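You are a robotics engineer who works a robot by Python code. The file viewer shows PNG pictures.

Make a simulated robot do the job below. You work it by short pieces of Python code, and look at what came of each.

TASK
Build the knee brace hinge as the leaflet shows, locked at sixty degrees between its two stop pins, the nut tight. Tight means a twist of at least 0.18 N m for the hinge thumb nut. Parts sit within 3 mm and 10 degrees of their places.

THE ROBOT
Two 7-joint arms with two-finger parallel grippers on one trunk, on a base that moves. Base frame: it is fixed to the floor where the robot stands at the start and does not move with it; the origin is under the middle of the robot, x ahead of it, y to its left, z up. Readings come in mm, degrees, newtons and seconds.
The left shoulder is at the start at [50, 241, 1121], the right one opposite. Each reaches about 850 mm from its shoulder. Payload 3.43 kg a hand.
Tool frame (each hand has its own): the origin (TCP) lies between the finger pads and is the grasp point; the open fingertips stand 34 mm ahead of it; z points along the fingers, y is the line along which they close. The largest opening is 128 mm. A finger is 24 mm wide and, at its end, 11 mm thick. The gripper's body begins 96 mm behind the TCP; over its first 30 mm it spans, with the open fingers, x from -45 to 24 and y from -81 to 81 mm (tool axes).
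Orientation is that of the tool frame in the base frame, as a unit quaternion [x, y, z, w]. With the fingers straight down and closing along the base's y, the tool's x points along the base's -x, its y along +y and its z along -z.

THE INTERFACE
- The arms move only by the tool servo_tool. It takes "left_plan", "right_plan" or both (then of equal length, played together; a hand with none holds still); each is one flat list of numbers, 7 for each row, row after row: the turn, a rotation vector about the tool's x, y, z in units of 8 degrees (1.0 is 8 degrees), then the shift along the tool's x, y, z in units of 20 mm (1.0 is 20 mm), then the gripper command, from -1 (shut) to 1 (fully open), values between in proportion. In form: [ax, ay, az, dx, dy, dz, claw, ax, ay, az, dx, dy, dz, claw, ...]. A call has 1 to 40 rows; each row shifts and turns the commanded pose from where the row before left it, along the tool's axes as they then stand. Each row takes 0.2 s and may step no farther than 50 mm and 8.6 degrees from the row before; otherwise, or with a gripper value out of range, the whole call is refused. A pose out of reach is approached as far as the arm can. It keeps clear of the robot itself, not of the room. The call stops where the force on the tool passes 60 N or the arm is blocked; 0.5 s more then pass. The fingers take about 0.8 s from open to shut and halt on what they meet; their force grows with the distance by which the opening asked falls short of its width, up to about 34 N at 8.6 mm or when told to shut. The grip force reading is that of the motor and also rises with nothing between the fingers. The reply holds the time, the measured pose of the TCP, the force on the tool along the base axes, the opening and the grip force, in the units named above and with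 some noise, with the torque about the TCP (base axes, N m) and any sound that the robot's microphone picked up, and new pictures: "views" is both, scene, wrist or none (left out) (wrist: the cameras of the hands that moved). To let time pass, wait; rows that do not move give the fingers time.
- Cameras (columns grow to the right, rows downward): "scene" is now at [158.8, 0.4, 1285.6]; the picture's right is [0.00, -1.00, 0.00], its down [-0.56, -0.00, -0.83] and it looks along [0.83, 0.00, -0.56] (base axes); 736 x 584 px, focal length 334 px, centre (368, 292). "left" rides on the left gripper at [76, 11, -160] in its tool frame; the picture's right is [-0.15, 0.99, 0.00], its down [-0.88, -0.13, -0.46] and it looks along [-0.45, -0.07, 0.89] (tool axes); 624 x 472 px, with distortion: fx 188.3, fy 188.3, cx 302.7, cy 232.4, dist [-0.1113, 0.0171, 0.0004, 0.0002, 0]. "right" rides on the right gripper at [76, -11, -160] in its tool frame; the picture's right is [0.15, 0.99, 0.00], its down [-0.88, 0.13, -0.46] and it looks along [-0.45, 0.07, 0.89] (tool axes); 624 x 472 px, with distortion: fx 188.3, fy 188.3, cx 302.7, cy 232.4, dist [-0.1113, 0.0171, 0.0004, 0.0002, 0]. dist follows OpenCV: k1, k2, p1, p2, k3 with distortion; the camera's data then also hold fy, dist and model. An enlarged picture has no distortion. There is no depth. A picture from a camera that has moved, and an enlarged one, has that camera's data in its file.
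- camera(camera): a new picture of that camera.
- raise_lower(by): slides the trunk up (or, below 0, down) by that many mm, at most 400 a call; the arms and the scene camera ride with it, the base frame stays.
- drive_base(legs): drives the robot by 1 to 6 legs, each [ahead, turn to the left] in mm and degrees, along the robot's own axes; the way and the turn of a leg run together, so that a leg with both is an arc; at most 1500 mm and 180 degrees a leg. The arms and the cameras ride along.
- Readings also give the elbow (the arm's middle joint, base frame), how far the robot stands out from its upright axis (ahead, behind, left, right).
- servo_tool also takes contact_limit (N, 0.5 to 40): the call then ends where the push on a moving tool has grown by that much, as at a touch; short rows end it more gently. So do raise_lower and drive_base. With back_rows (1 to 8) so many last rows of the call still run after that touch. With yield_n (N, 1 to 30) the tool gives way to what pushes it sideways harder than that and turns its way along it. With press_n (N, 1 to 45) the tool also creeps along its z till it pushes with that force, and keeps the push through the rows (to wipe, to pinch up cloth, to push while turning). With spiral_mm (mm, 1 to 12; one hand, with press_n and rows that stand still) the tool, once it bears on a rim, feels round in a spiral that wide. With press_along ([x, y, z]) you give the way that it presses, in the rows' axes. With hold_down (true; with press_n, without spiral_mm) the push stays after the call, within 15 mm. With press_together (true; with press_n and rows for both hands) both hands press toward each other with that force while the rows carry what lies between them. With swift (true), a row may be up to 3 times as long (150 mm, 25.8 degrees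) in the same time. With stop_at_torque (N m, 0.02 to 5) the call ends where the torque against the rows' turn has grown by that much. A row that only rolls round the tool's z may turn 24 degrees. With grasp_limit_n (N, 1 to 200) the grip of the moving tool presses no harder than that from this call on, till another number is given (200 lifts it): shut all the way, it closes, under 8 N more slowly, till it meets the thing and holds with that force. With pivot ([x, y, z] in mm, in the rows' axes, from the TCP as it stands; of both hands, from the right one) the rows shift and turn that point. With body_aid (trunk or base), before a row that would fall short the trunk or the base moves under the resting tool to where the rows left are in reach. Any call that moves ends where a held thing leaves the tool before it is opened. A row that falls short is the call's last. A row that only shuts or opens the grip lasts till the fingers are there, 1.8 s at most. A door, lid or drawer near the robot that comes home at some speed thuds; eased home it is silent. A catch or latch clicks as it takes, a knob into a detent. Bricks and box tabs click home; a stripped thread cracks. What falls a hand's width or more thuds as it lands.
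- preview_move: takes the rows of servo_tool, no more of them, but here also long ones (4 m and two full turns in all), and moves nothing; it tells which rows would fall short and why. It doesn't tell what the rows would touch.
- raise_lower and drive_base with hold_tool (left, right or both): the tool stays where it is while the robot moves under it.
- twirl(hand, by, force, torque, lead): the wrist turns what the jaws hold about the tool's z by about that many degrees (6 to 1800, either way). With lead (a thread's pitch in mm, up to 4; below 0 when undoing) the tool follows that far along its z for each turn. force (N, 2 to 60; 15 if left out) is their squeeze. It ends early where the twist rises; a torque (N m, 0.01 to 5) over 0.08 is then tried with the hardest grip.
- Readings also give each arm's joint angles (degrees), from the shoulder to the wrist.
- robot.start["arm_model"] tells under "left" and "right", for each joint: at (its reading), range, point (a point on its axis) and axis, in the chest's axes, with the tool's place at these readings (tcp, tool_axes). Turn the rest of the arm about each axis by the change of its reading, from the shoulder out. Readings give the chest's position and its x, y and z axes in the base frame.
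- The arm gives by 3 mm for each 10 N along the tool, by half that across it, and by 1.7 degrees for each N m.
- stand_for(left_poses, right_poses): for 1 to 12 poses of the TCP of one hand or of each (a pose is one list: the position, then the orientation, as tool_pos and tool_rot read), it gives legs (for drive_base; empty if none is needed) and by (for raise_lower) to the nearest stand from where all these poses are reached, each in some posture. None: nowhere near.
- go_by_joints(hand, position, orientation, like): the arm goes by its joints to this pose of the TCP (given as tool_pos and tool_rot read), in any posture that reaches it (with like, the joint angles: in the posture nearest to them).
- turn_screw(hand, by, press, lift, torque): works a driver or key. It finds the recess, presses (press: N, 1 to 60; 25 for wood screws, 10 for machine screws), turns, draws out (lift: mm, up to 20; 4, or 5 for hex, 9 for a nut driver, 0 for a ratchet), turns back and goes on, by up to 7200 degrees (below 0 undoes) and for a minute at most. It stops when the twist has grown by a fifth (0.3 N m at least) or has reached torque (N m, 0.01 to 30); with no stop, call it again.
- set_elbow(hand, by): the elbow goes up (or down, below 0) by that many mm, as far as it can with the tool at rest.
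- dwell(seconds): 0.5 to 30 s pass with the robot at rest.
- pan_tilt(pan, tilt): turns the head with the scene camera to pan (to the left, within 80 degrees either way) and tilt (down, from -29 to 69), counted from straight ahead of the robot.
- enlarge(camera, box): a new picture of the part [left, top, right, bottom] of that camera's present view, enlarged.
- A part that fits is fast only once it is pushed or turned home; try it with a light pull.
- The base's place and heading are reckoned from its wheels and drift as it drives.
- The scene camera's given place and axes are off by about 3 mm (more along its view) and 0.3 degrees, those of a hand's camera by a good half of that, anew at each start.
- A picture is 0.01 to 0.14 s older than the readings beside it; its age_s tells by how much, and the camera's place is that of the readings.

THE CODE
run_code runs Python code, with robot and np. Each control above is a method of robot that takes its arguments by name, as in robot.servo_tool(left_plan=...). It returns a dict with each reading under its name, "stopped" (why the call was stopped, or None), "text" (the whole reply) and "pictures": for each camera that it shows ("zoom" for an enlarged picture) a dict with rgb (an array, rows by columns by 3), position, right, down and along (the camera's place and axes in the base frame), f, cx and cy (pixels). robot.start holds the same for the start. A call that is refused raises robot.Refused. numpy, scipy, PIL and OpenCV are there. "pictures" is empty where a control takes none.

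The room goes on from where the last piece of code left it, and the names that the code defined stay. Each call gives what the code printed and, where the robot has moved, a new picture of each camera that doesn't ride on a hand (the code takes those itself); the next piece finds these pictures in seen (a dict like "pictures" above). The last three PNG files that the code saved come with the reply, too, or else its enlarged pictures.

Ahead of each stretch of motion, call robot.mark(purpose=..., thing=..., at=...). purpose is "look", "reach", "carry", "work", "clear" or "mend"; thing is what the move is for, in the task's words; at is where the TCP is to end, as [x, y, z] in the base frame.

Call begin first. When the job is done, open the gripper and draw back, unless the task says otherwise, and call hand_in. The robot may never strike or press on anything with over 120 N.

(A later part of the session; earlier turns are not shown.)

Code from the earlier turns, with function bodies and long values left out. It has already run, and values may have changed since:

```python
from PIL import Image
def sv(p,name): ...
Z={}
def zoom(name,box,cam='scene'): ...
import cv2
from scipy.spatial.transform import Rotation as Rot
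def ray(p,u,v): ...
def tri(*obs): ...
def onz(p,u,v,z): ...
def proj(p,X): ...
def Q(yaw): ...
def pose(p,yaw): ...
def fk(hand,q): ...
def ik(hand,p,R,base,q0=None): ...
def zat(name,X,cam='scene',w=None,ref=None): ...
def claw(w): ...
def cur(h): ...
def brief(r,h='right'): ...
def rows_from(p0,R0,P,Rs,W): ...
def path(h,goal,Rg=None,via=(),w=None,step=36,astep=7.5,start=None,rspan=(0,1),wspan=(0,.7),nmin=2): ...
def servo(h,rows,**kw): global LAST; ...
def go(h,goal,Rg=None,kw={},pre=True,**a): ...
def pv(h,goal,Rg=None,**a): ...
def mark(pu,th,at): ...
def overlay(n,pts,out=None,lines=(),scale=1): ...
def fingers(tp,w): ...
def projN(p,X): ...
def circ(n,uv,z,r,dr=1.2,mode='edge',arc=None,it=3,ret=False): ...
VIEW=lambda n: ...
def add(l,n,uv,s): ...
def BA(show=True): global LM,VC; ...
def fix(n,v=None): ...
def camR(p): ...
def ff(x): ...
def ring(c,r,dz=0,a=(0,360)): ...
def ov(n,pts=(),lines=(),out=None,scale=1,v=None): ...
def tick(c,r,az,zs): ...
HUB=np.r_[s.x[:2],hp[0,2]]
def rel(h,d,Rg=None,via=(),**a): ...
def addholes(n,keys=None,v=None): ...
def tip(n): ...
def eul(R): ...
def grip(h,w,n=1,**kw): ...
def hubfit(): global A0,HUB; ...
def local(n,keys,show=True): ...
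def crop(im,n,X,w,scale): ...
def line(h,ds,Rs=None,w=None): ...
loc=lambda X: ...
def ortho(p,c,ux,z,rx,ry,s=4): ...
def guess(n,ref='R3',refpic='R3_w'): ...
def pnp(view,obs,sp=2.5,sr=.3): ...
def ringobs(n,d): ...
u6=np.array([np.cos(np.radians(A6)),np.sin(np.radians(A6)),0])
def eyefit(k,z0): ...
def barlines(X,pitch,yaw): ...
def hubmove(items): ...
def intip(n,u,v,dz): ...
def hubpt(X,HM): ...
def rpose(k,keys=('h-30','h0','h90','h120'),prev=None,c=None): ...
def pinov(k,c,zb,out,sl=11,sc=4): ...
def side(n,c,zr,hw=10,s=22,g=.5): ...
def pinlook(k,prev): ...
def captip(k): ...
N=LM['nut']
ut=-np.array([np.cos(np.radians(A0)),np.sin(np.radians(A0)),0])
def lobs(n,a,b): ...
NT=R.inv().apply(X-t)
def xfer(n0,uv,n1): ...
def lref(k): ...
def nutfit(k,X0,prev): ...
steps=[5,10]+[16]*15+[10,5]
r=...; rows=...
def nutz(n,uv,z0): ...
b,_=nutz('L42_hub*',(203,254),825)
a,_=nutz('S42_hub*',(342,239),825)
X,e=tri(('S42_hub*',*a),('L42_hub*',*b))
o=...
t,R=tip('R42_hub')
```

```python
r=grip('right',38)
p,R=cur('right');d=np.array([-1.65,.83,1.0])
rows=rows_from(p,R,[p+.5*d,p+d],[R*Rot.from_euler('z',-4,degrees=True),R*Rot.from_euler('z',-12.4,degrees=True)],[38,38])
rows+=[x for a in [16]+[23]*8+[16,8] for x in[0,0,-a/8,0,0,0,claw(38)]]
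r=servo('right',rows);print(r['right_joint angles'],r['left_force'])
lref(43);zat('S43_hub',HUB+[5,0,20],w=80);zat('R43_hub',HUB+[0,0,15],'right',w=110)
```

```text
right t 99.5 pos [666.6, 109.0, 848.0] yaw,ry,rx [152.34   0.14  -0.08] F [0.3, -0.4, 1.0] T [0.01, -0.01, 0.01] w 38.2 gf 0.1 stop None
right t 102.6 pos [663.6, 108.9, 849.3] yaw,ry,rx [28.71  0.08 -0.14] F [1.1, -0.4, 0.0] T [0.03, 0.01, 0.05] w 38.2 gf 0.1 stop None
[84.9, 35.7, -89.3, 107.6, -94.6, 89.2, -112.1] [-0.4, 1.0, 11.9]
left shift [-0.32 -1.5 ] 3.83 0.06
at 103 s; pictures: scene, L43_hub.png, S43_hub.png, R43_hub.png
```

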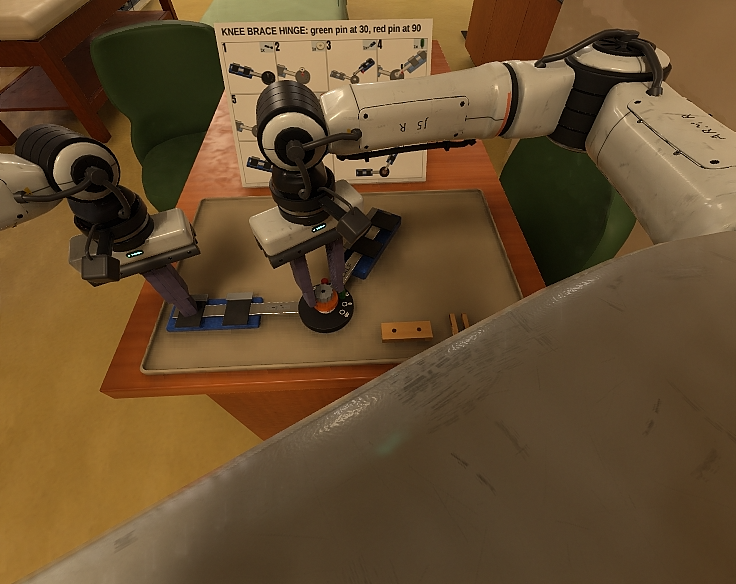

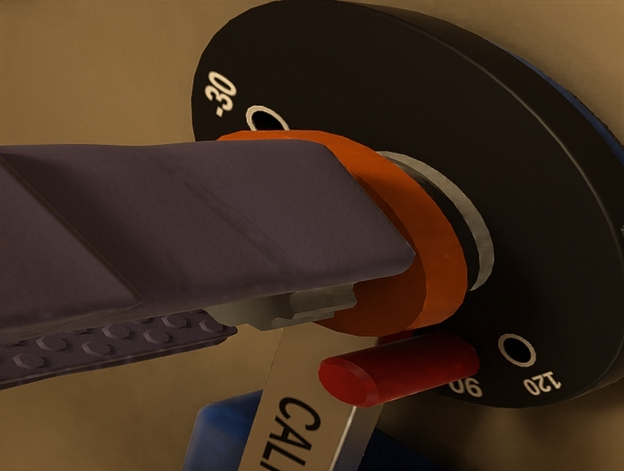

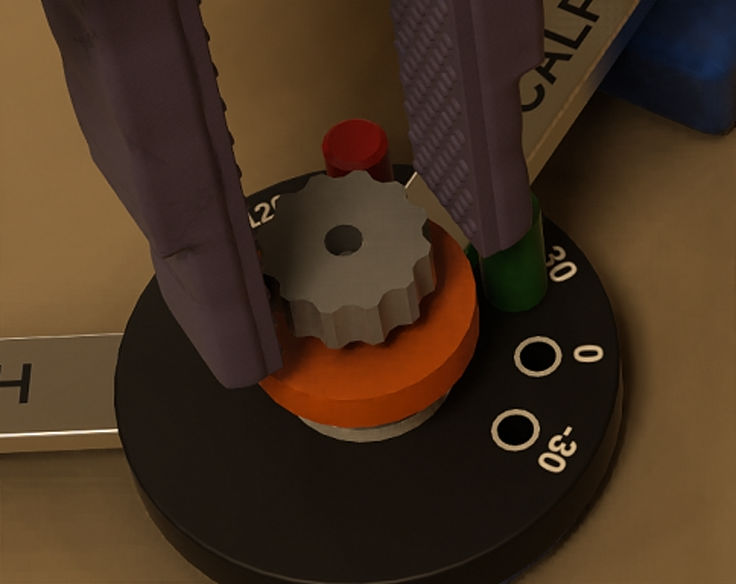

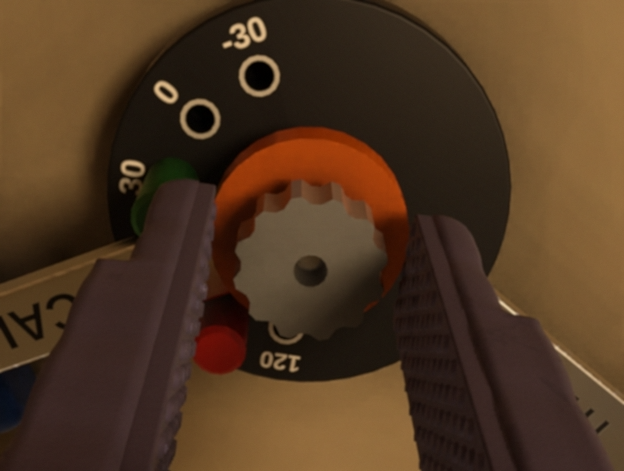

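```python
local('S43_hub',['h-30','h0']);a,X=nutz('S43_hub*',(343,240),824);X[:2]=HUB[:2]
o=ringobs('R43_hub',{'h-30':(259,76),'h0':(200,119)})+[('rt','R43_hub',(220,351),1.5),(X,'R43_hub',circ('R43_hub',(310.5,271),823,3.25,.6,'up')[0],.6)]
pnp('R43',o);Z['_']=fix('R43_hub');c=circ('_',proj('_',HUB),785,45.5,1,'up',arc=[(10,55),(100,160),(265,290)]);print(c)
t,R=tip('R43_hub');print('tip',t,t-HUB,eul(R),R.inv().apply(X-t))
print(tri(('S43_hub*',481,257),('_',216,184)),tri(('S43_hub*',282,372),('_',415,215)))
```

```text
S43_hub shift px [[4.4, 0.4], [4.5, 0.5]]
S43_hub* on axis [ 0.01 -0.05 38.91] z 824.41 [3.29 0.02]
pnp R43 [ 0.76  1.56  1.48  0.01 -0.1  -0.05] res [-0.   0.  -0.1  0.  -0.7 -0.3  0.3  0.1]
(array([308.96, 204.51]), array([662.35, 111.13, 785.  ]), np.float64(45.54892443946669), 0.031232382413652005)
tip [662.92 110.76 815.79] [ 0.42 -0.51 30.29] [28.81  0.15 -0.23] [ 0.15  0.63 -8.62]
(array([661.46,  87.93, 817.66]), [0.38, 0.38]) (array([643.85, 123.21, 813.55]), [0.03, 0.03])
at 103 s; pictures: none, as the robot has not moved
```

```python
mark('work','hinge thumb nut',cur('right')[0]-[0,0,3])
r=robot.twirl(hand='right',by=1440,force=15,lead=0.45);LAST=r;print(r['text'])
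lref(44);zat('S44_hub',HUB+[5,0,20],w=80);zat('R44_hub',HUB+[0,0,15],'right',w=110)
```

```text
clock: 165.2
left_tool_pos: [673.4, 330.8, 821.0]
left_tool_rot: [-0.171, 0.985, 0.0, 0.001]
left_force: [-1.2, 0.0, 12.2]
left_mean force: [-0.32, 0.29, 12.13]
left_still pressing with: 12
left_ft_torque: [-0.01, 0.12, -0.04]
left_width: 0.0
left_grip_force: 24.7
left_joint angles: [88.8, 16.7, -99.2, 75.2, -88.7, 80.3, -126.5]
left_elbow: [414.4, 478.7, 1105.0]
right_tool_pos: [662.6, 108.0, 847.9]
right_tool_rot: [0.258, 0.966, 0.001, -0.002]
right_force: [0.1, -0.3, -0.5]
right_mean force: [0.95, 1.2, -0.95]
right_ft_torque: [0.0, 0.03, 0.0]
right_width: 43.6
right_grip_force: 0.1
right_joint angles: [77.4, 35.6, -80.5, 108.2, -99.1, 94.9, -54.0]
right_elbow: [677.0, -191.1, 1060.0]
trunk travel left (down, up): [-285.0, 116.0]
robot x, y, heading: [227.5, 50.7, 25.0]
stands out: [570.0, 280.0, 377.0, 467.0]
chest position: [225.9, 48.9, 1114.1]
chest axes: [[0.9081, 0.4188, 0.0011], [-0.4188, 0.9081, 0.0001], [-0.0009, -0.0006, 1.0]]
head pan, tilt: [-29.9, 54.9]
fingers rolled: 1197.0
strokes: 11
stopped: it turns too hard, or the strokes slip, at about 0.43 N m
left shift [-0.69 -2.58] 3.85 0.08
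at 165 s; pictures: scene, L44_hub.png, S44_hub.png, R44_hub.png
```

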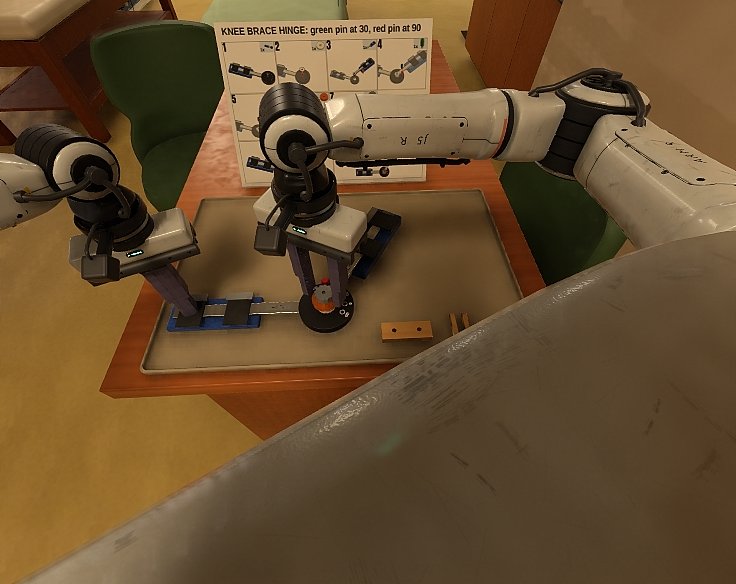

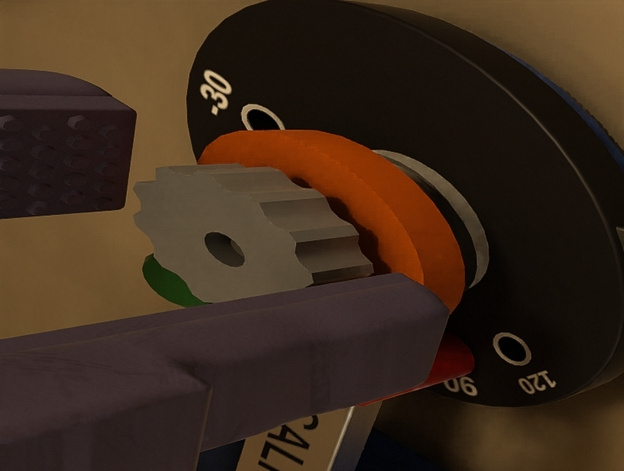

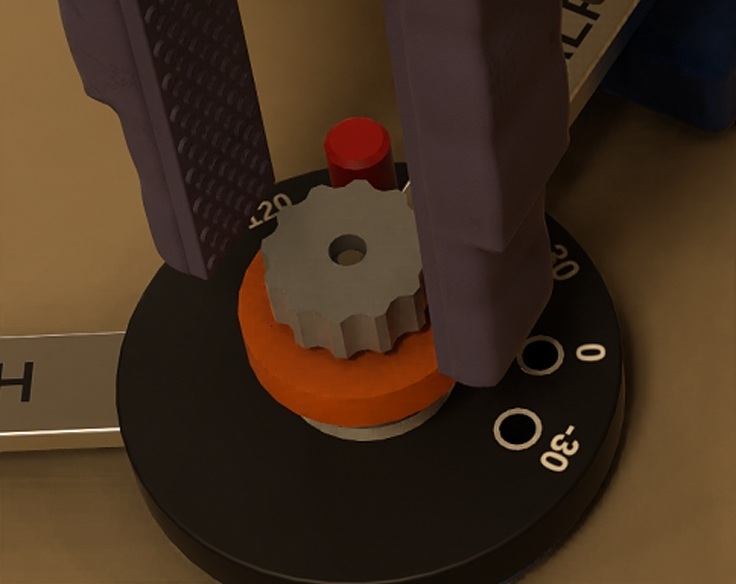

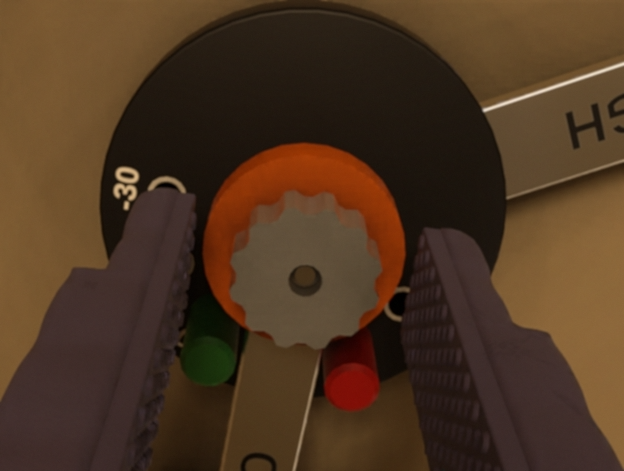

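```python
local('S44_hub',['h-30']);b,_=nutz('L44_hub*',(224,249),822);a,_=nutz('S44_hub*',(347,250),822)
X,e=tri(('S44_hub*',*a),('L44_hub*',*b));print(X,X-HUB,e)
zat('S44_n',N-[0,0,12],w=60);zat('L44_z',HUB+[0,10,22],'left',w=50);overlay('L44_z',[],'o1.png',scale=2)
zat('S44_c',HUB+150*u6,w=140);zat('S44_t',HUB+140*ut,w=170)
o=[('rt','R44_hub',(352,390),1.5),('gt','R44_hub',(207,364),1.5),(np.r_[HUB[:2],X[2]],'R44_hub',circ('R44_hub',(305,280.5),821,3.25,.6,'up')[0],.6)]
pnp('R44',o);Z['_']=fix('R44_hub');c=circ('_',proj('_',HUB),785,45.5,1.5,'up',arc=[(65,72),(105,125),(185,250)]);pnp('R44',o+[(np.r_[HUB[:2],785],'R44_hub',c[0],.6)])
t,R=tip('R44_hub');print('tip',t,t-HUB,eul(R),R.inv().apply(X-t))
sv(Z['S44_n'],'o2.png');sv(Z['S44_c'],'o3.png')
```

```text
S44_hub shift px [[6.5, 0.9]]
L44_hub* on axis [-0.01 -0.   35.52] z 821.02 [3.24 0.02]
S44_hub* on axis [ 0.01 -0.09 35.63] z 821.13 [3.29 0.02]
[662.55 111.2  821.  ] [ 0.04 -0.07 35.51] [0.05, 0.05]
pnp R44 [-0.37  1.15  0.05  0.01  0.07  0.02] res [ 0.1 -0.7 -0.6  0.3  0.2  0.1]
pnp R44 [-0.48  1.32 -1.44 -0.1  -0.12  0.01] res [ 0.3 -0.7 -0.9  0.2  0.3 -0.4 -0.1  0.7]
tip [663.09 110.19 811.26] [ 0.58 -1.08 25.76] [-29.94   0.06   0.2 ] [ 1.    0.63 -9.74]
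at 165 s; pictures: S44_t.png, o2.png, o3.png
```

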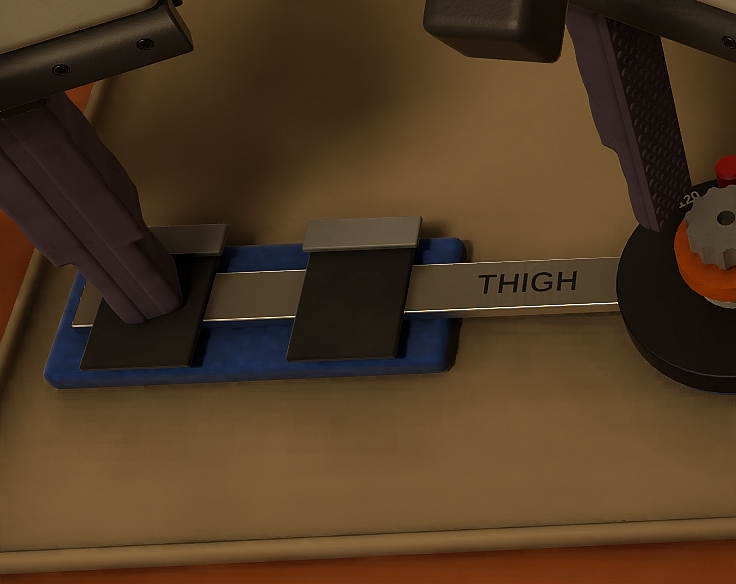

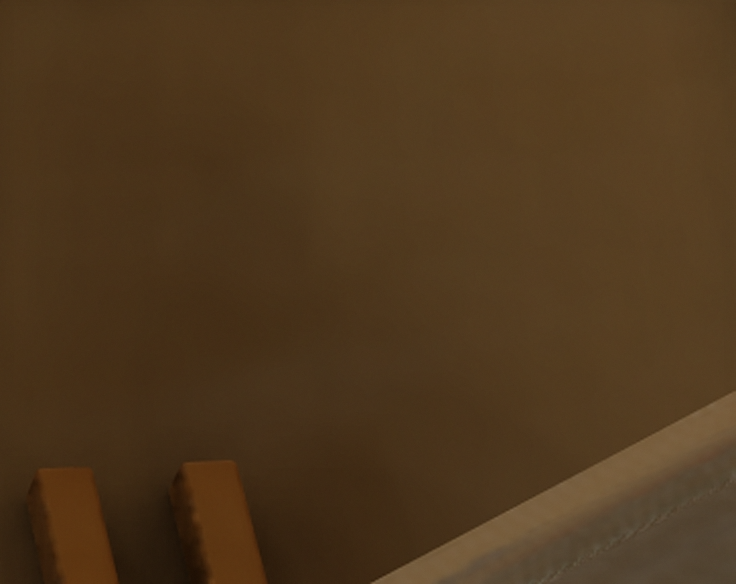

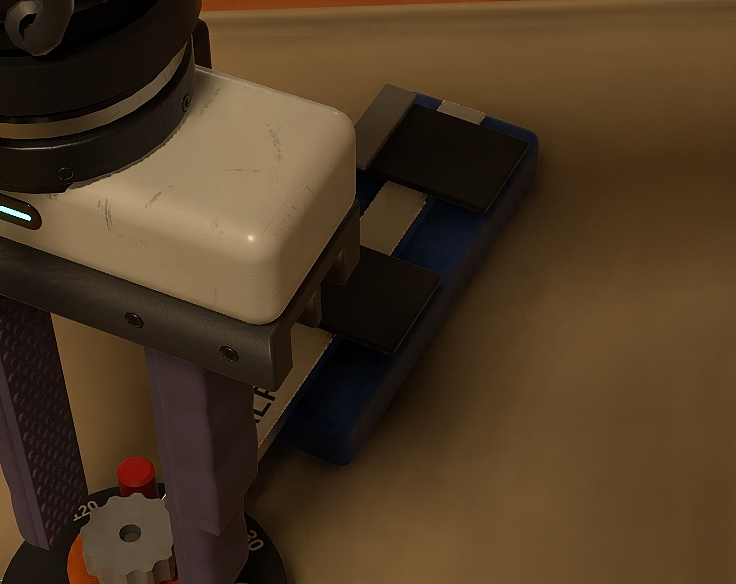

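```python
P=fix('S44_c',VC['S1']);end=(onz(P,444,99,797.4)+onz(P,486,113,797.4))/2;hc=onz(P,130.5,533,821)
Pt=fix('S44_t',VC['S1']);a=onz(Pt,73,326,781);b=onz(Pt,612,302.5,781);at=np.degrees(np.arctan2(*(b-a)[[1,0]]))
print('thigh',at,'calf',np.degrees(np.arctan2(*(end-hc)[[1,0]])),hc)
p,R=cur('right')
r=servo('right',line('right',[[-.4,.7,0]],w=36))
r=grip('right',0,grasp_limit_n=200)
rows=[x for a in [.4]*14 for x in[0,0,a/8,0,0,0,-1]]
r=servo('right',rows,stop_at_torque=0.27);print(r['text'].split('head pan')[1],r['left_force'],r['left_ft_torque'])
lref(45);zat('S45_hub',HUB+[5,0,20],w=80);zat('R45_hub',HUB+[0,0,15],'right',w=110)
```

```text
thigh -92.47708182926813 calf -32.1462706956294 [662.43 110.01 821.  ]
right t 166.0 pos [662.3, 109.9, 848.6] yaw,ry,rx [-29.8    0.08   0.14] F [0.4, -0.1, -0.1] T [-0.01, -0.01, 0.01] w 36.5 gf 0.1 stop None
right t 166.8 pos [662.5, 109.4, 846.4] yaw,ry,rx [-29.8    0.08   0.14] F [0.4, -0.7, -0.2] T [-0.03, -0.01, 0.05] w 28.4 gf 34.3 stop None
right t 168.0 pos [662.4, 109.4, 846.4] yaw,ry,rx [-30.27  -0.17   0.19] F [1.4, 0.0, -0.7] T [0.02, 0.04, -0.02] w 28.4 gf 34.5 stop stopped in row 4 (right hand): the torque grew by the amount asked; the commanded pose is now the measured one
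, tilt: [-29.9, 54.9]
stopped in row 4 (right hand): the torque grew by the amount asked; the commanded pose is now the measured one [-0.7, 0.0, 13.6] [0.02, 0.1, 0.0]
left shift [-0.56 -2.55] 3.87 0.07
at 168 s; pictures: scene, L45_hub.png, S45_hub.png, R45_hub.png
```

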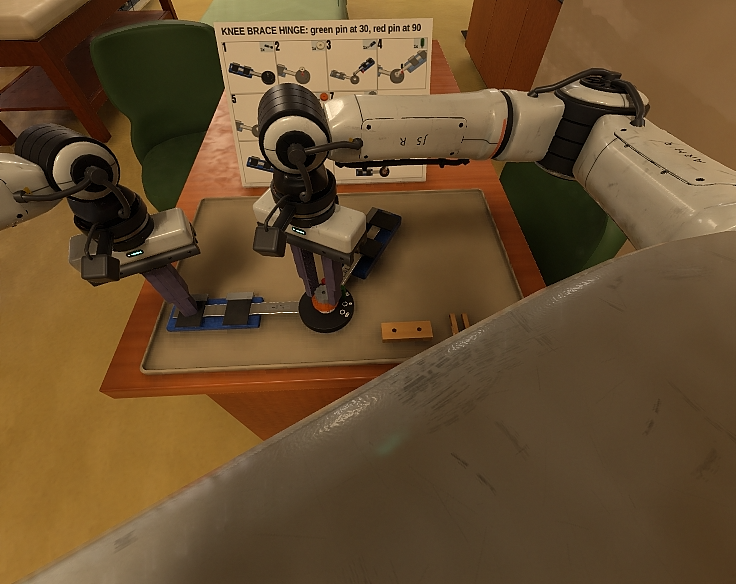

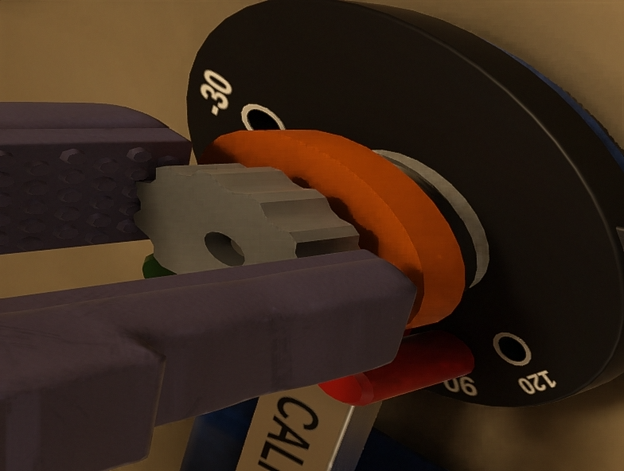

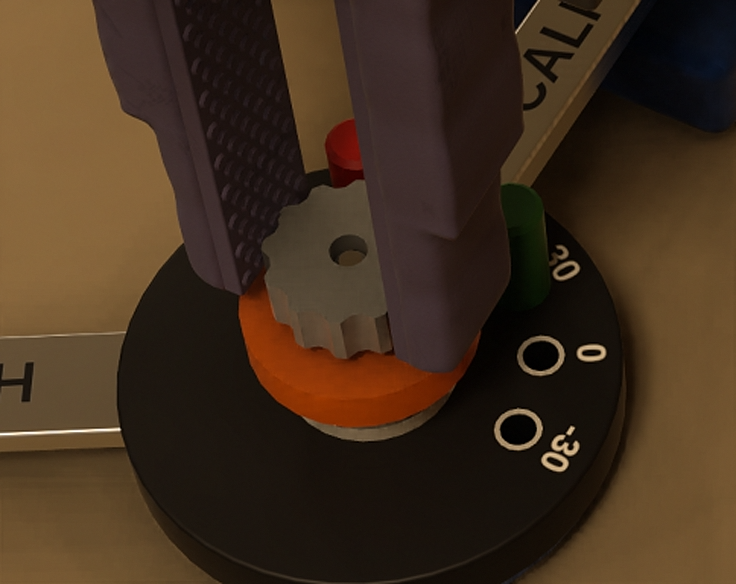

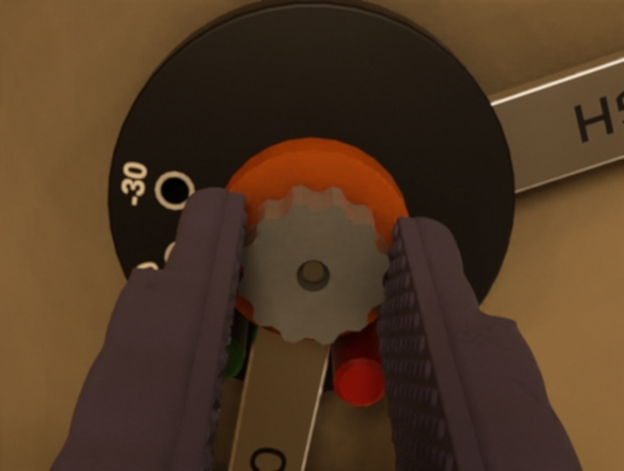

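```python
pr,_=cur('right');pl,_=cur('left');gr=pr+[-15,-110,130];gl=pl+[-30,25,140]
mark('clear','knee brace hinge',gr)
r=grip('right',42)
kr=dict(via=[pr+[0,0,40],pr+[0,0,90]],w=80,wspan=(.4,.8));kl=dict(via=[pl+[0,0,40],pl+[0,0,90]],w=80,wspan=(.4,.8))
n=max(len(path('right',gr,**kr)[0]),len(path('left',gl,**kl)[0]))//7
r=robot.servo_tool(right_plan=path('right',gr,nmin=n,**kr)[0],left_plan=path('left',gl,nmin=n,**kl)[0]);LAST=r;brief(r);brief(r,'left');print(r['text'].split('head pan')[1])
zat('R46_hub',HUB+[0,0,15],'right',w=90);zat('L46_hub',HUB+[10,0,15],'left',w=80);zat('S46_hub',HUB+[5,0,15],w=80);zat('S46_all',HUB+[70,50,10],w=270)
```

```text
right t 168.9 pos [662.3, 109.8, 846.1] yaw,ry,rx [-30.27  -0.2    0.3 ] F [0.5, 0.5, 0.8] T [0.04, 0.0, -0.03] w 41.3 gf 0.1 stop None
right t 171.3 pos [648.6, -0.3, 977.3] yaw,ry,rx [-30.13  -0.17   0.19] F [0.7, 0.1, 0.3] T [0.04, -0.04, 0.03] w 81.1 gf 0.0 stop None
left t 171.3 pos [641.5, 355.0, 954.5] yaw,ry,rx [19.81 -0.32  0.17] F [-0.3, 0.5, -0.2] T [-0.02, 0.01, -0.03] w 80.0 gf 0.0 stop None
, tilt: [-29.9, 54.9]
at 171 s; pictures: scene, L46_hub.png, S46_hub.png, S46_all.png
```

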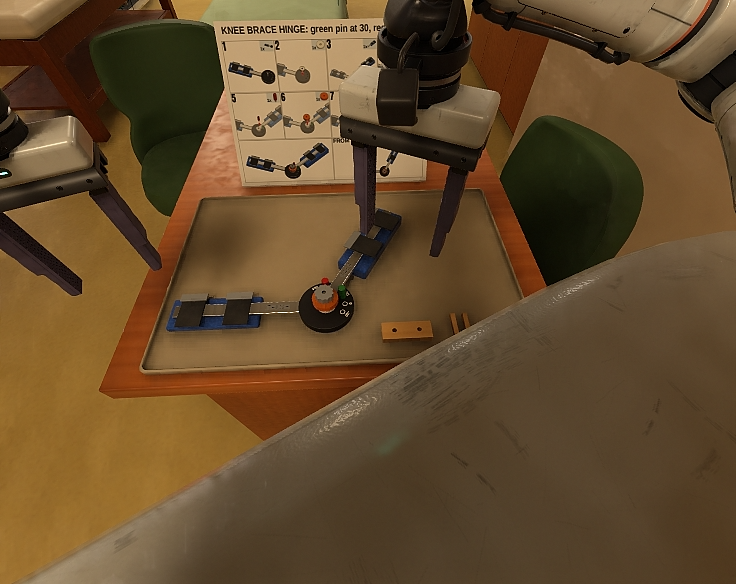

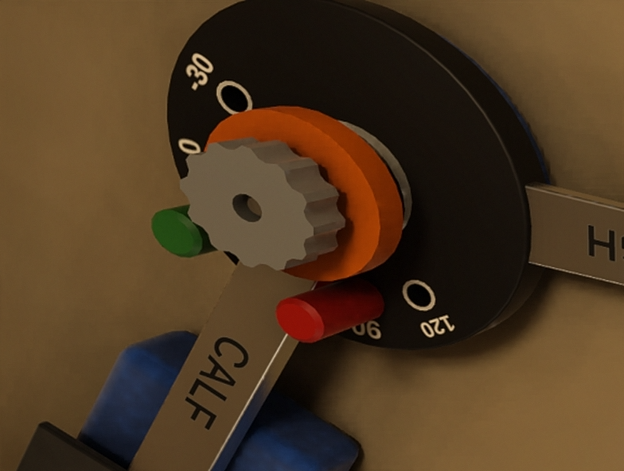

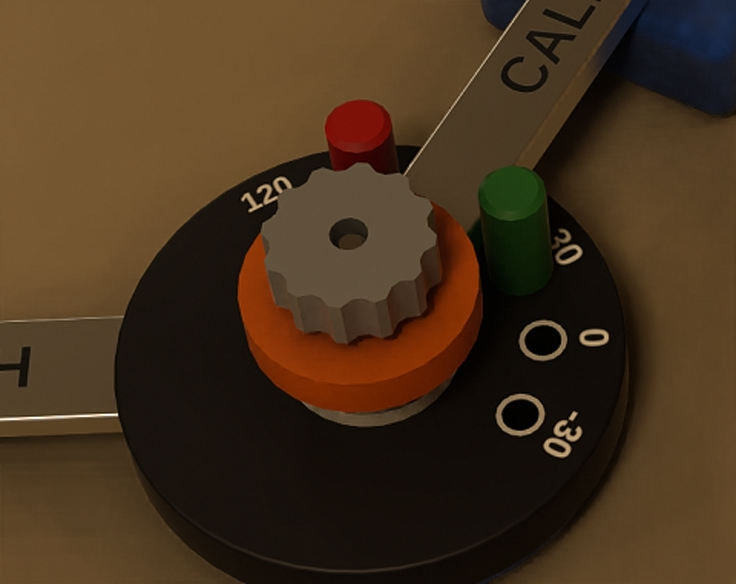

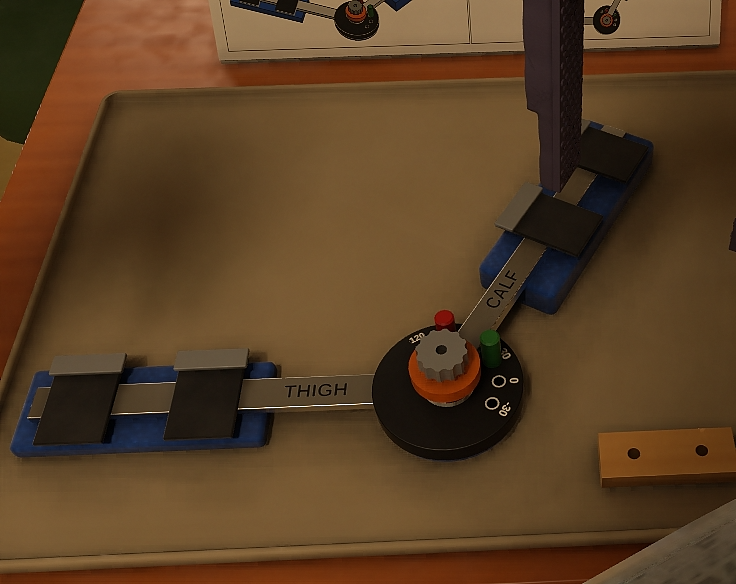

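```python
P=fix('S46_all',VC['S1']);hc=onz(P,441,349,821);ce=(onz(P,603,124,797.4)+onz(P,626,131,797.4))/2;te=(onz(P,38,387,781)+onz(P,28.5,417,781))/2
print('flexion',np.degrees(np.arctan2(*(ce-hc)[[1,0]])-np.arctan2(*(hc-te)[[1,0]])),'hub shift',hc[:2]-HUB[:2])
local('S46_hub',['h-30','h0']);nutz('S46_hub*',(348.5,234),821)
print('green',onz('S46_hub*',512,187,810.9)-LM['h30'],'red',onz('S46_hub*',358.5,121,810.9)-LM['h90'])
```

```text
flexion 60.773510358277626 hub shift [ 0.23 -1.06]
S46_hub shift px [[7.1, 1.3], [7.3, 1.3]]
S46_hub* on axis [ 0.   -0.02 35.6 ] z 821.1 [3.29 0.02]
green [ 0.37 -0.33 25.4 ] red [ 0.87  0.18 25.41]
at 171 s; pictures: none, as the robot has not moved
```

```python
zat('S47_c',HUB+145*u6,w=130);zat('S47_t',HUB+145*ut,w=150)
Pc=fix('S47_c',VC['S1']);Pt=fix('S47_t',VC['S1']);hc=onz(fix('S46_hub',VC['S1']),348.5,234,821.1)
ims=[]
for P,u,z,hw in[(Pc,u6,797.4,9),(Pt,ut,781.3,11)]:
    im=ortho(P,hc,u,z,(30,260),(-22,22),6).copy()
    for y in(-hw,hw):
        for x in range(0,im.shape[1],30):cv2.line(im,(x,int((22-y)*6)),(x+10,int((22-y)*6)),(0,255,0),1)
    ims.append(im)
Image.fromarray(np.vstack(ims)).save('o1.png')
```

```text
at 171 s; pictures: S47_c.png, S47_t.png, o1.png
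```

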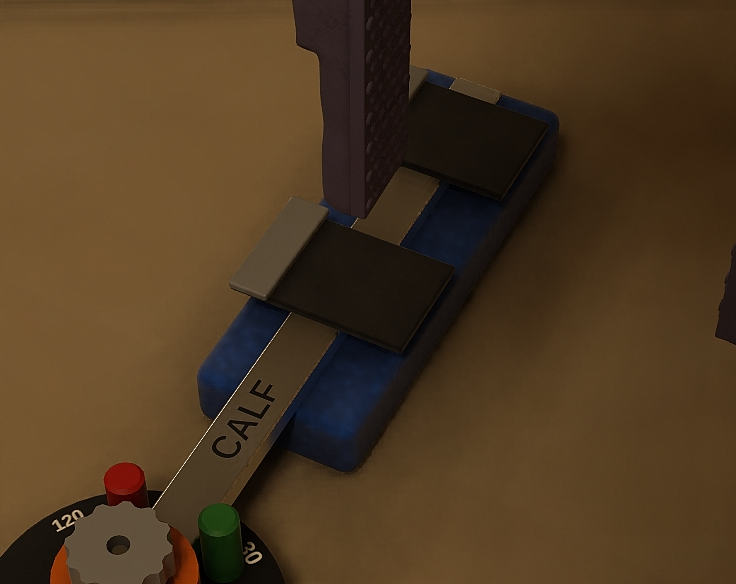

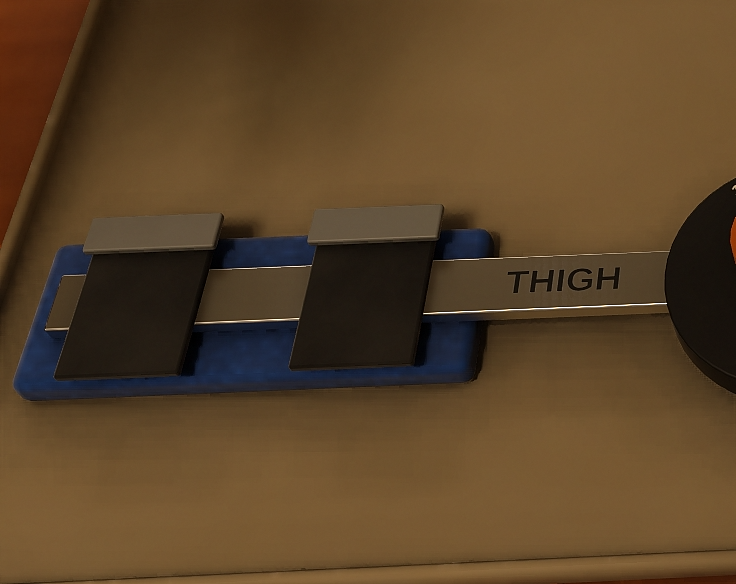

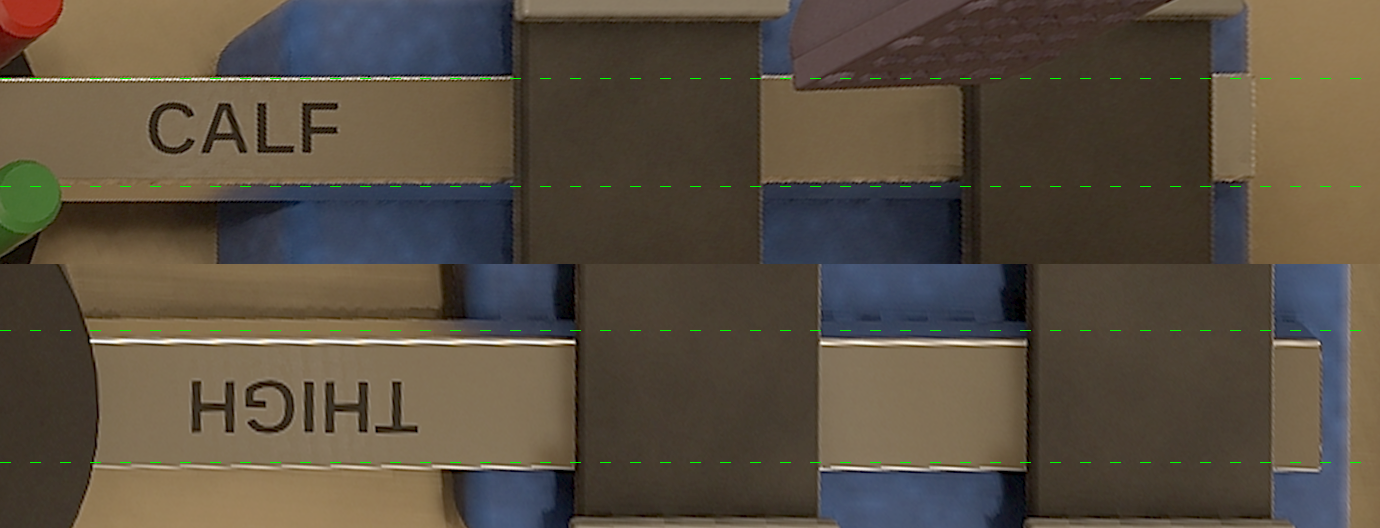

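Request:
hand_in()

```text
Handed in.
```

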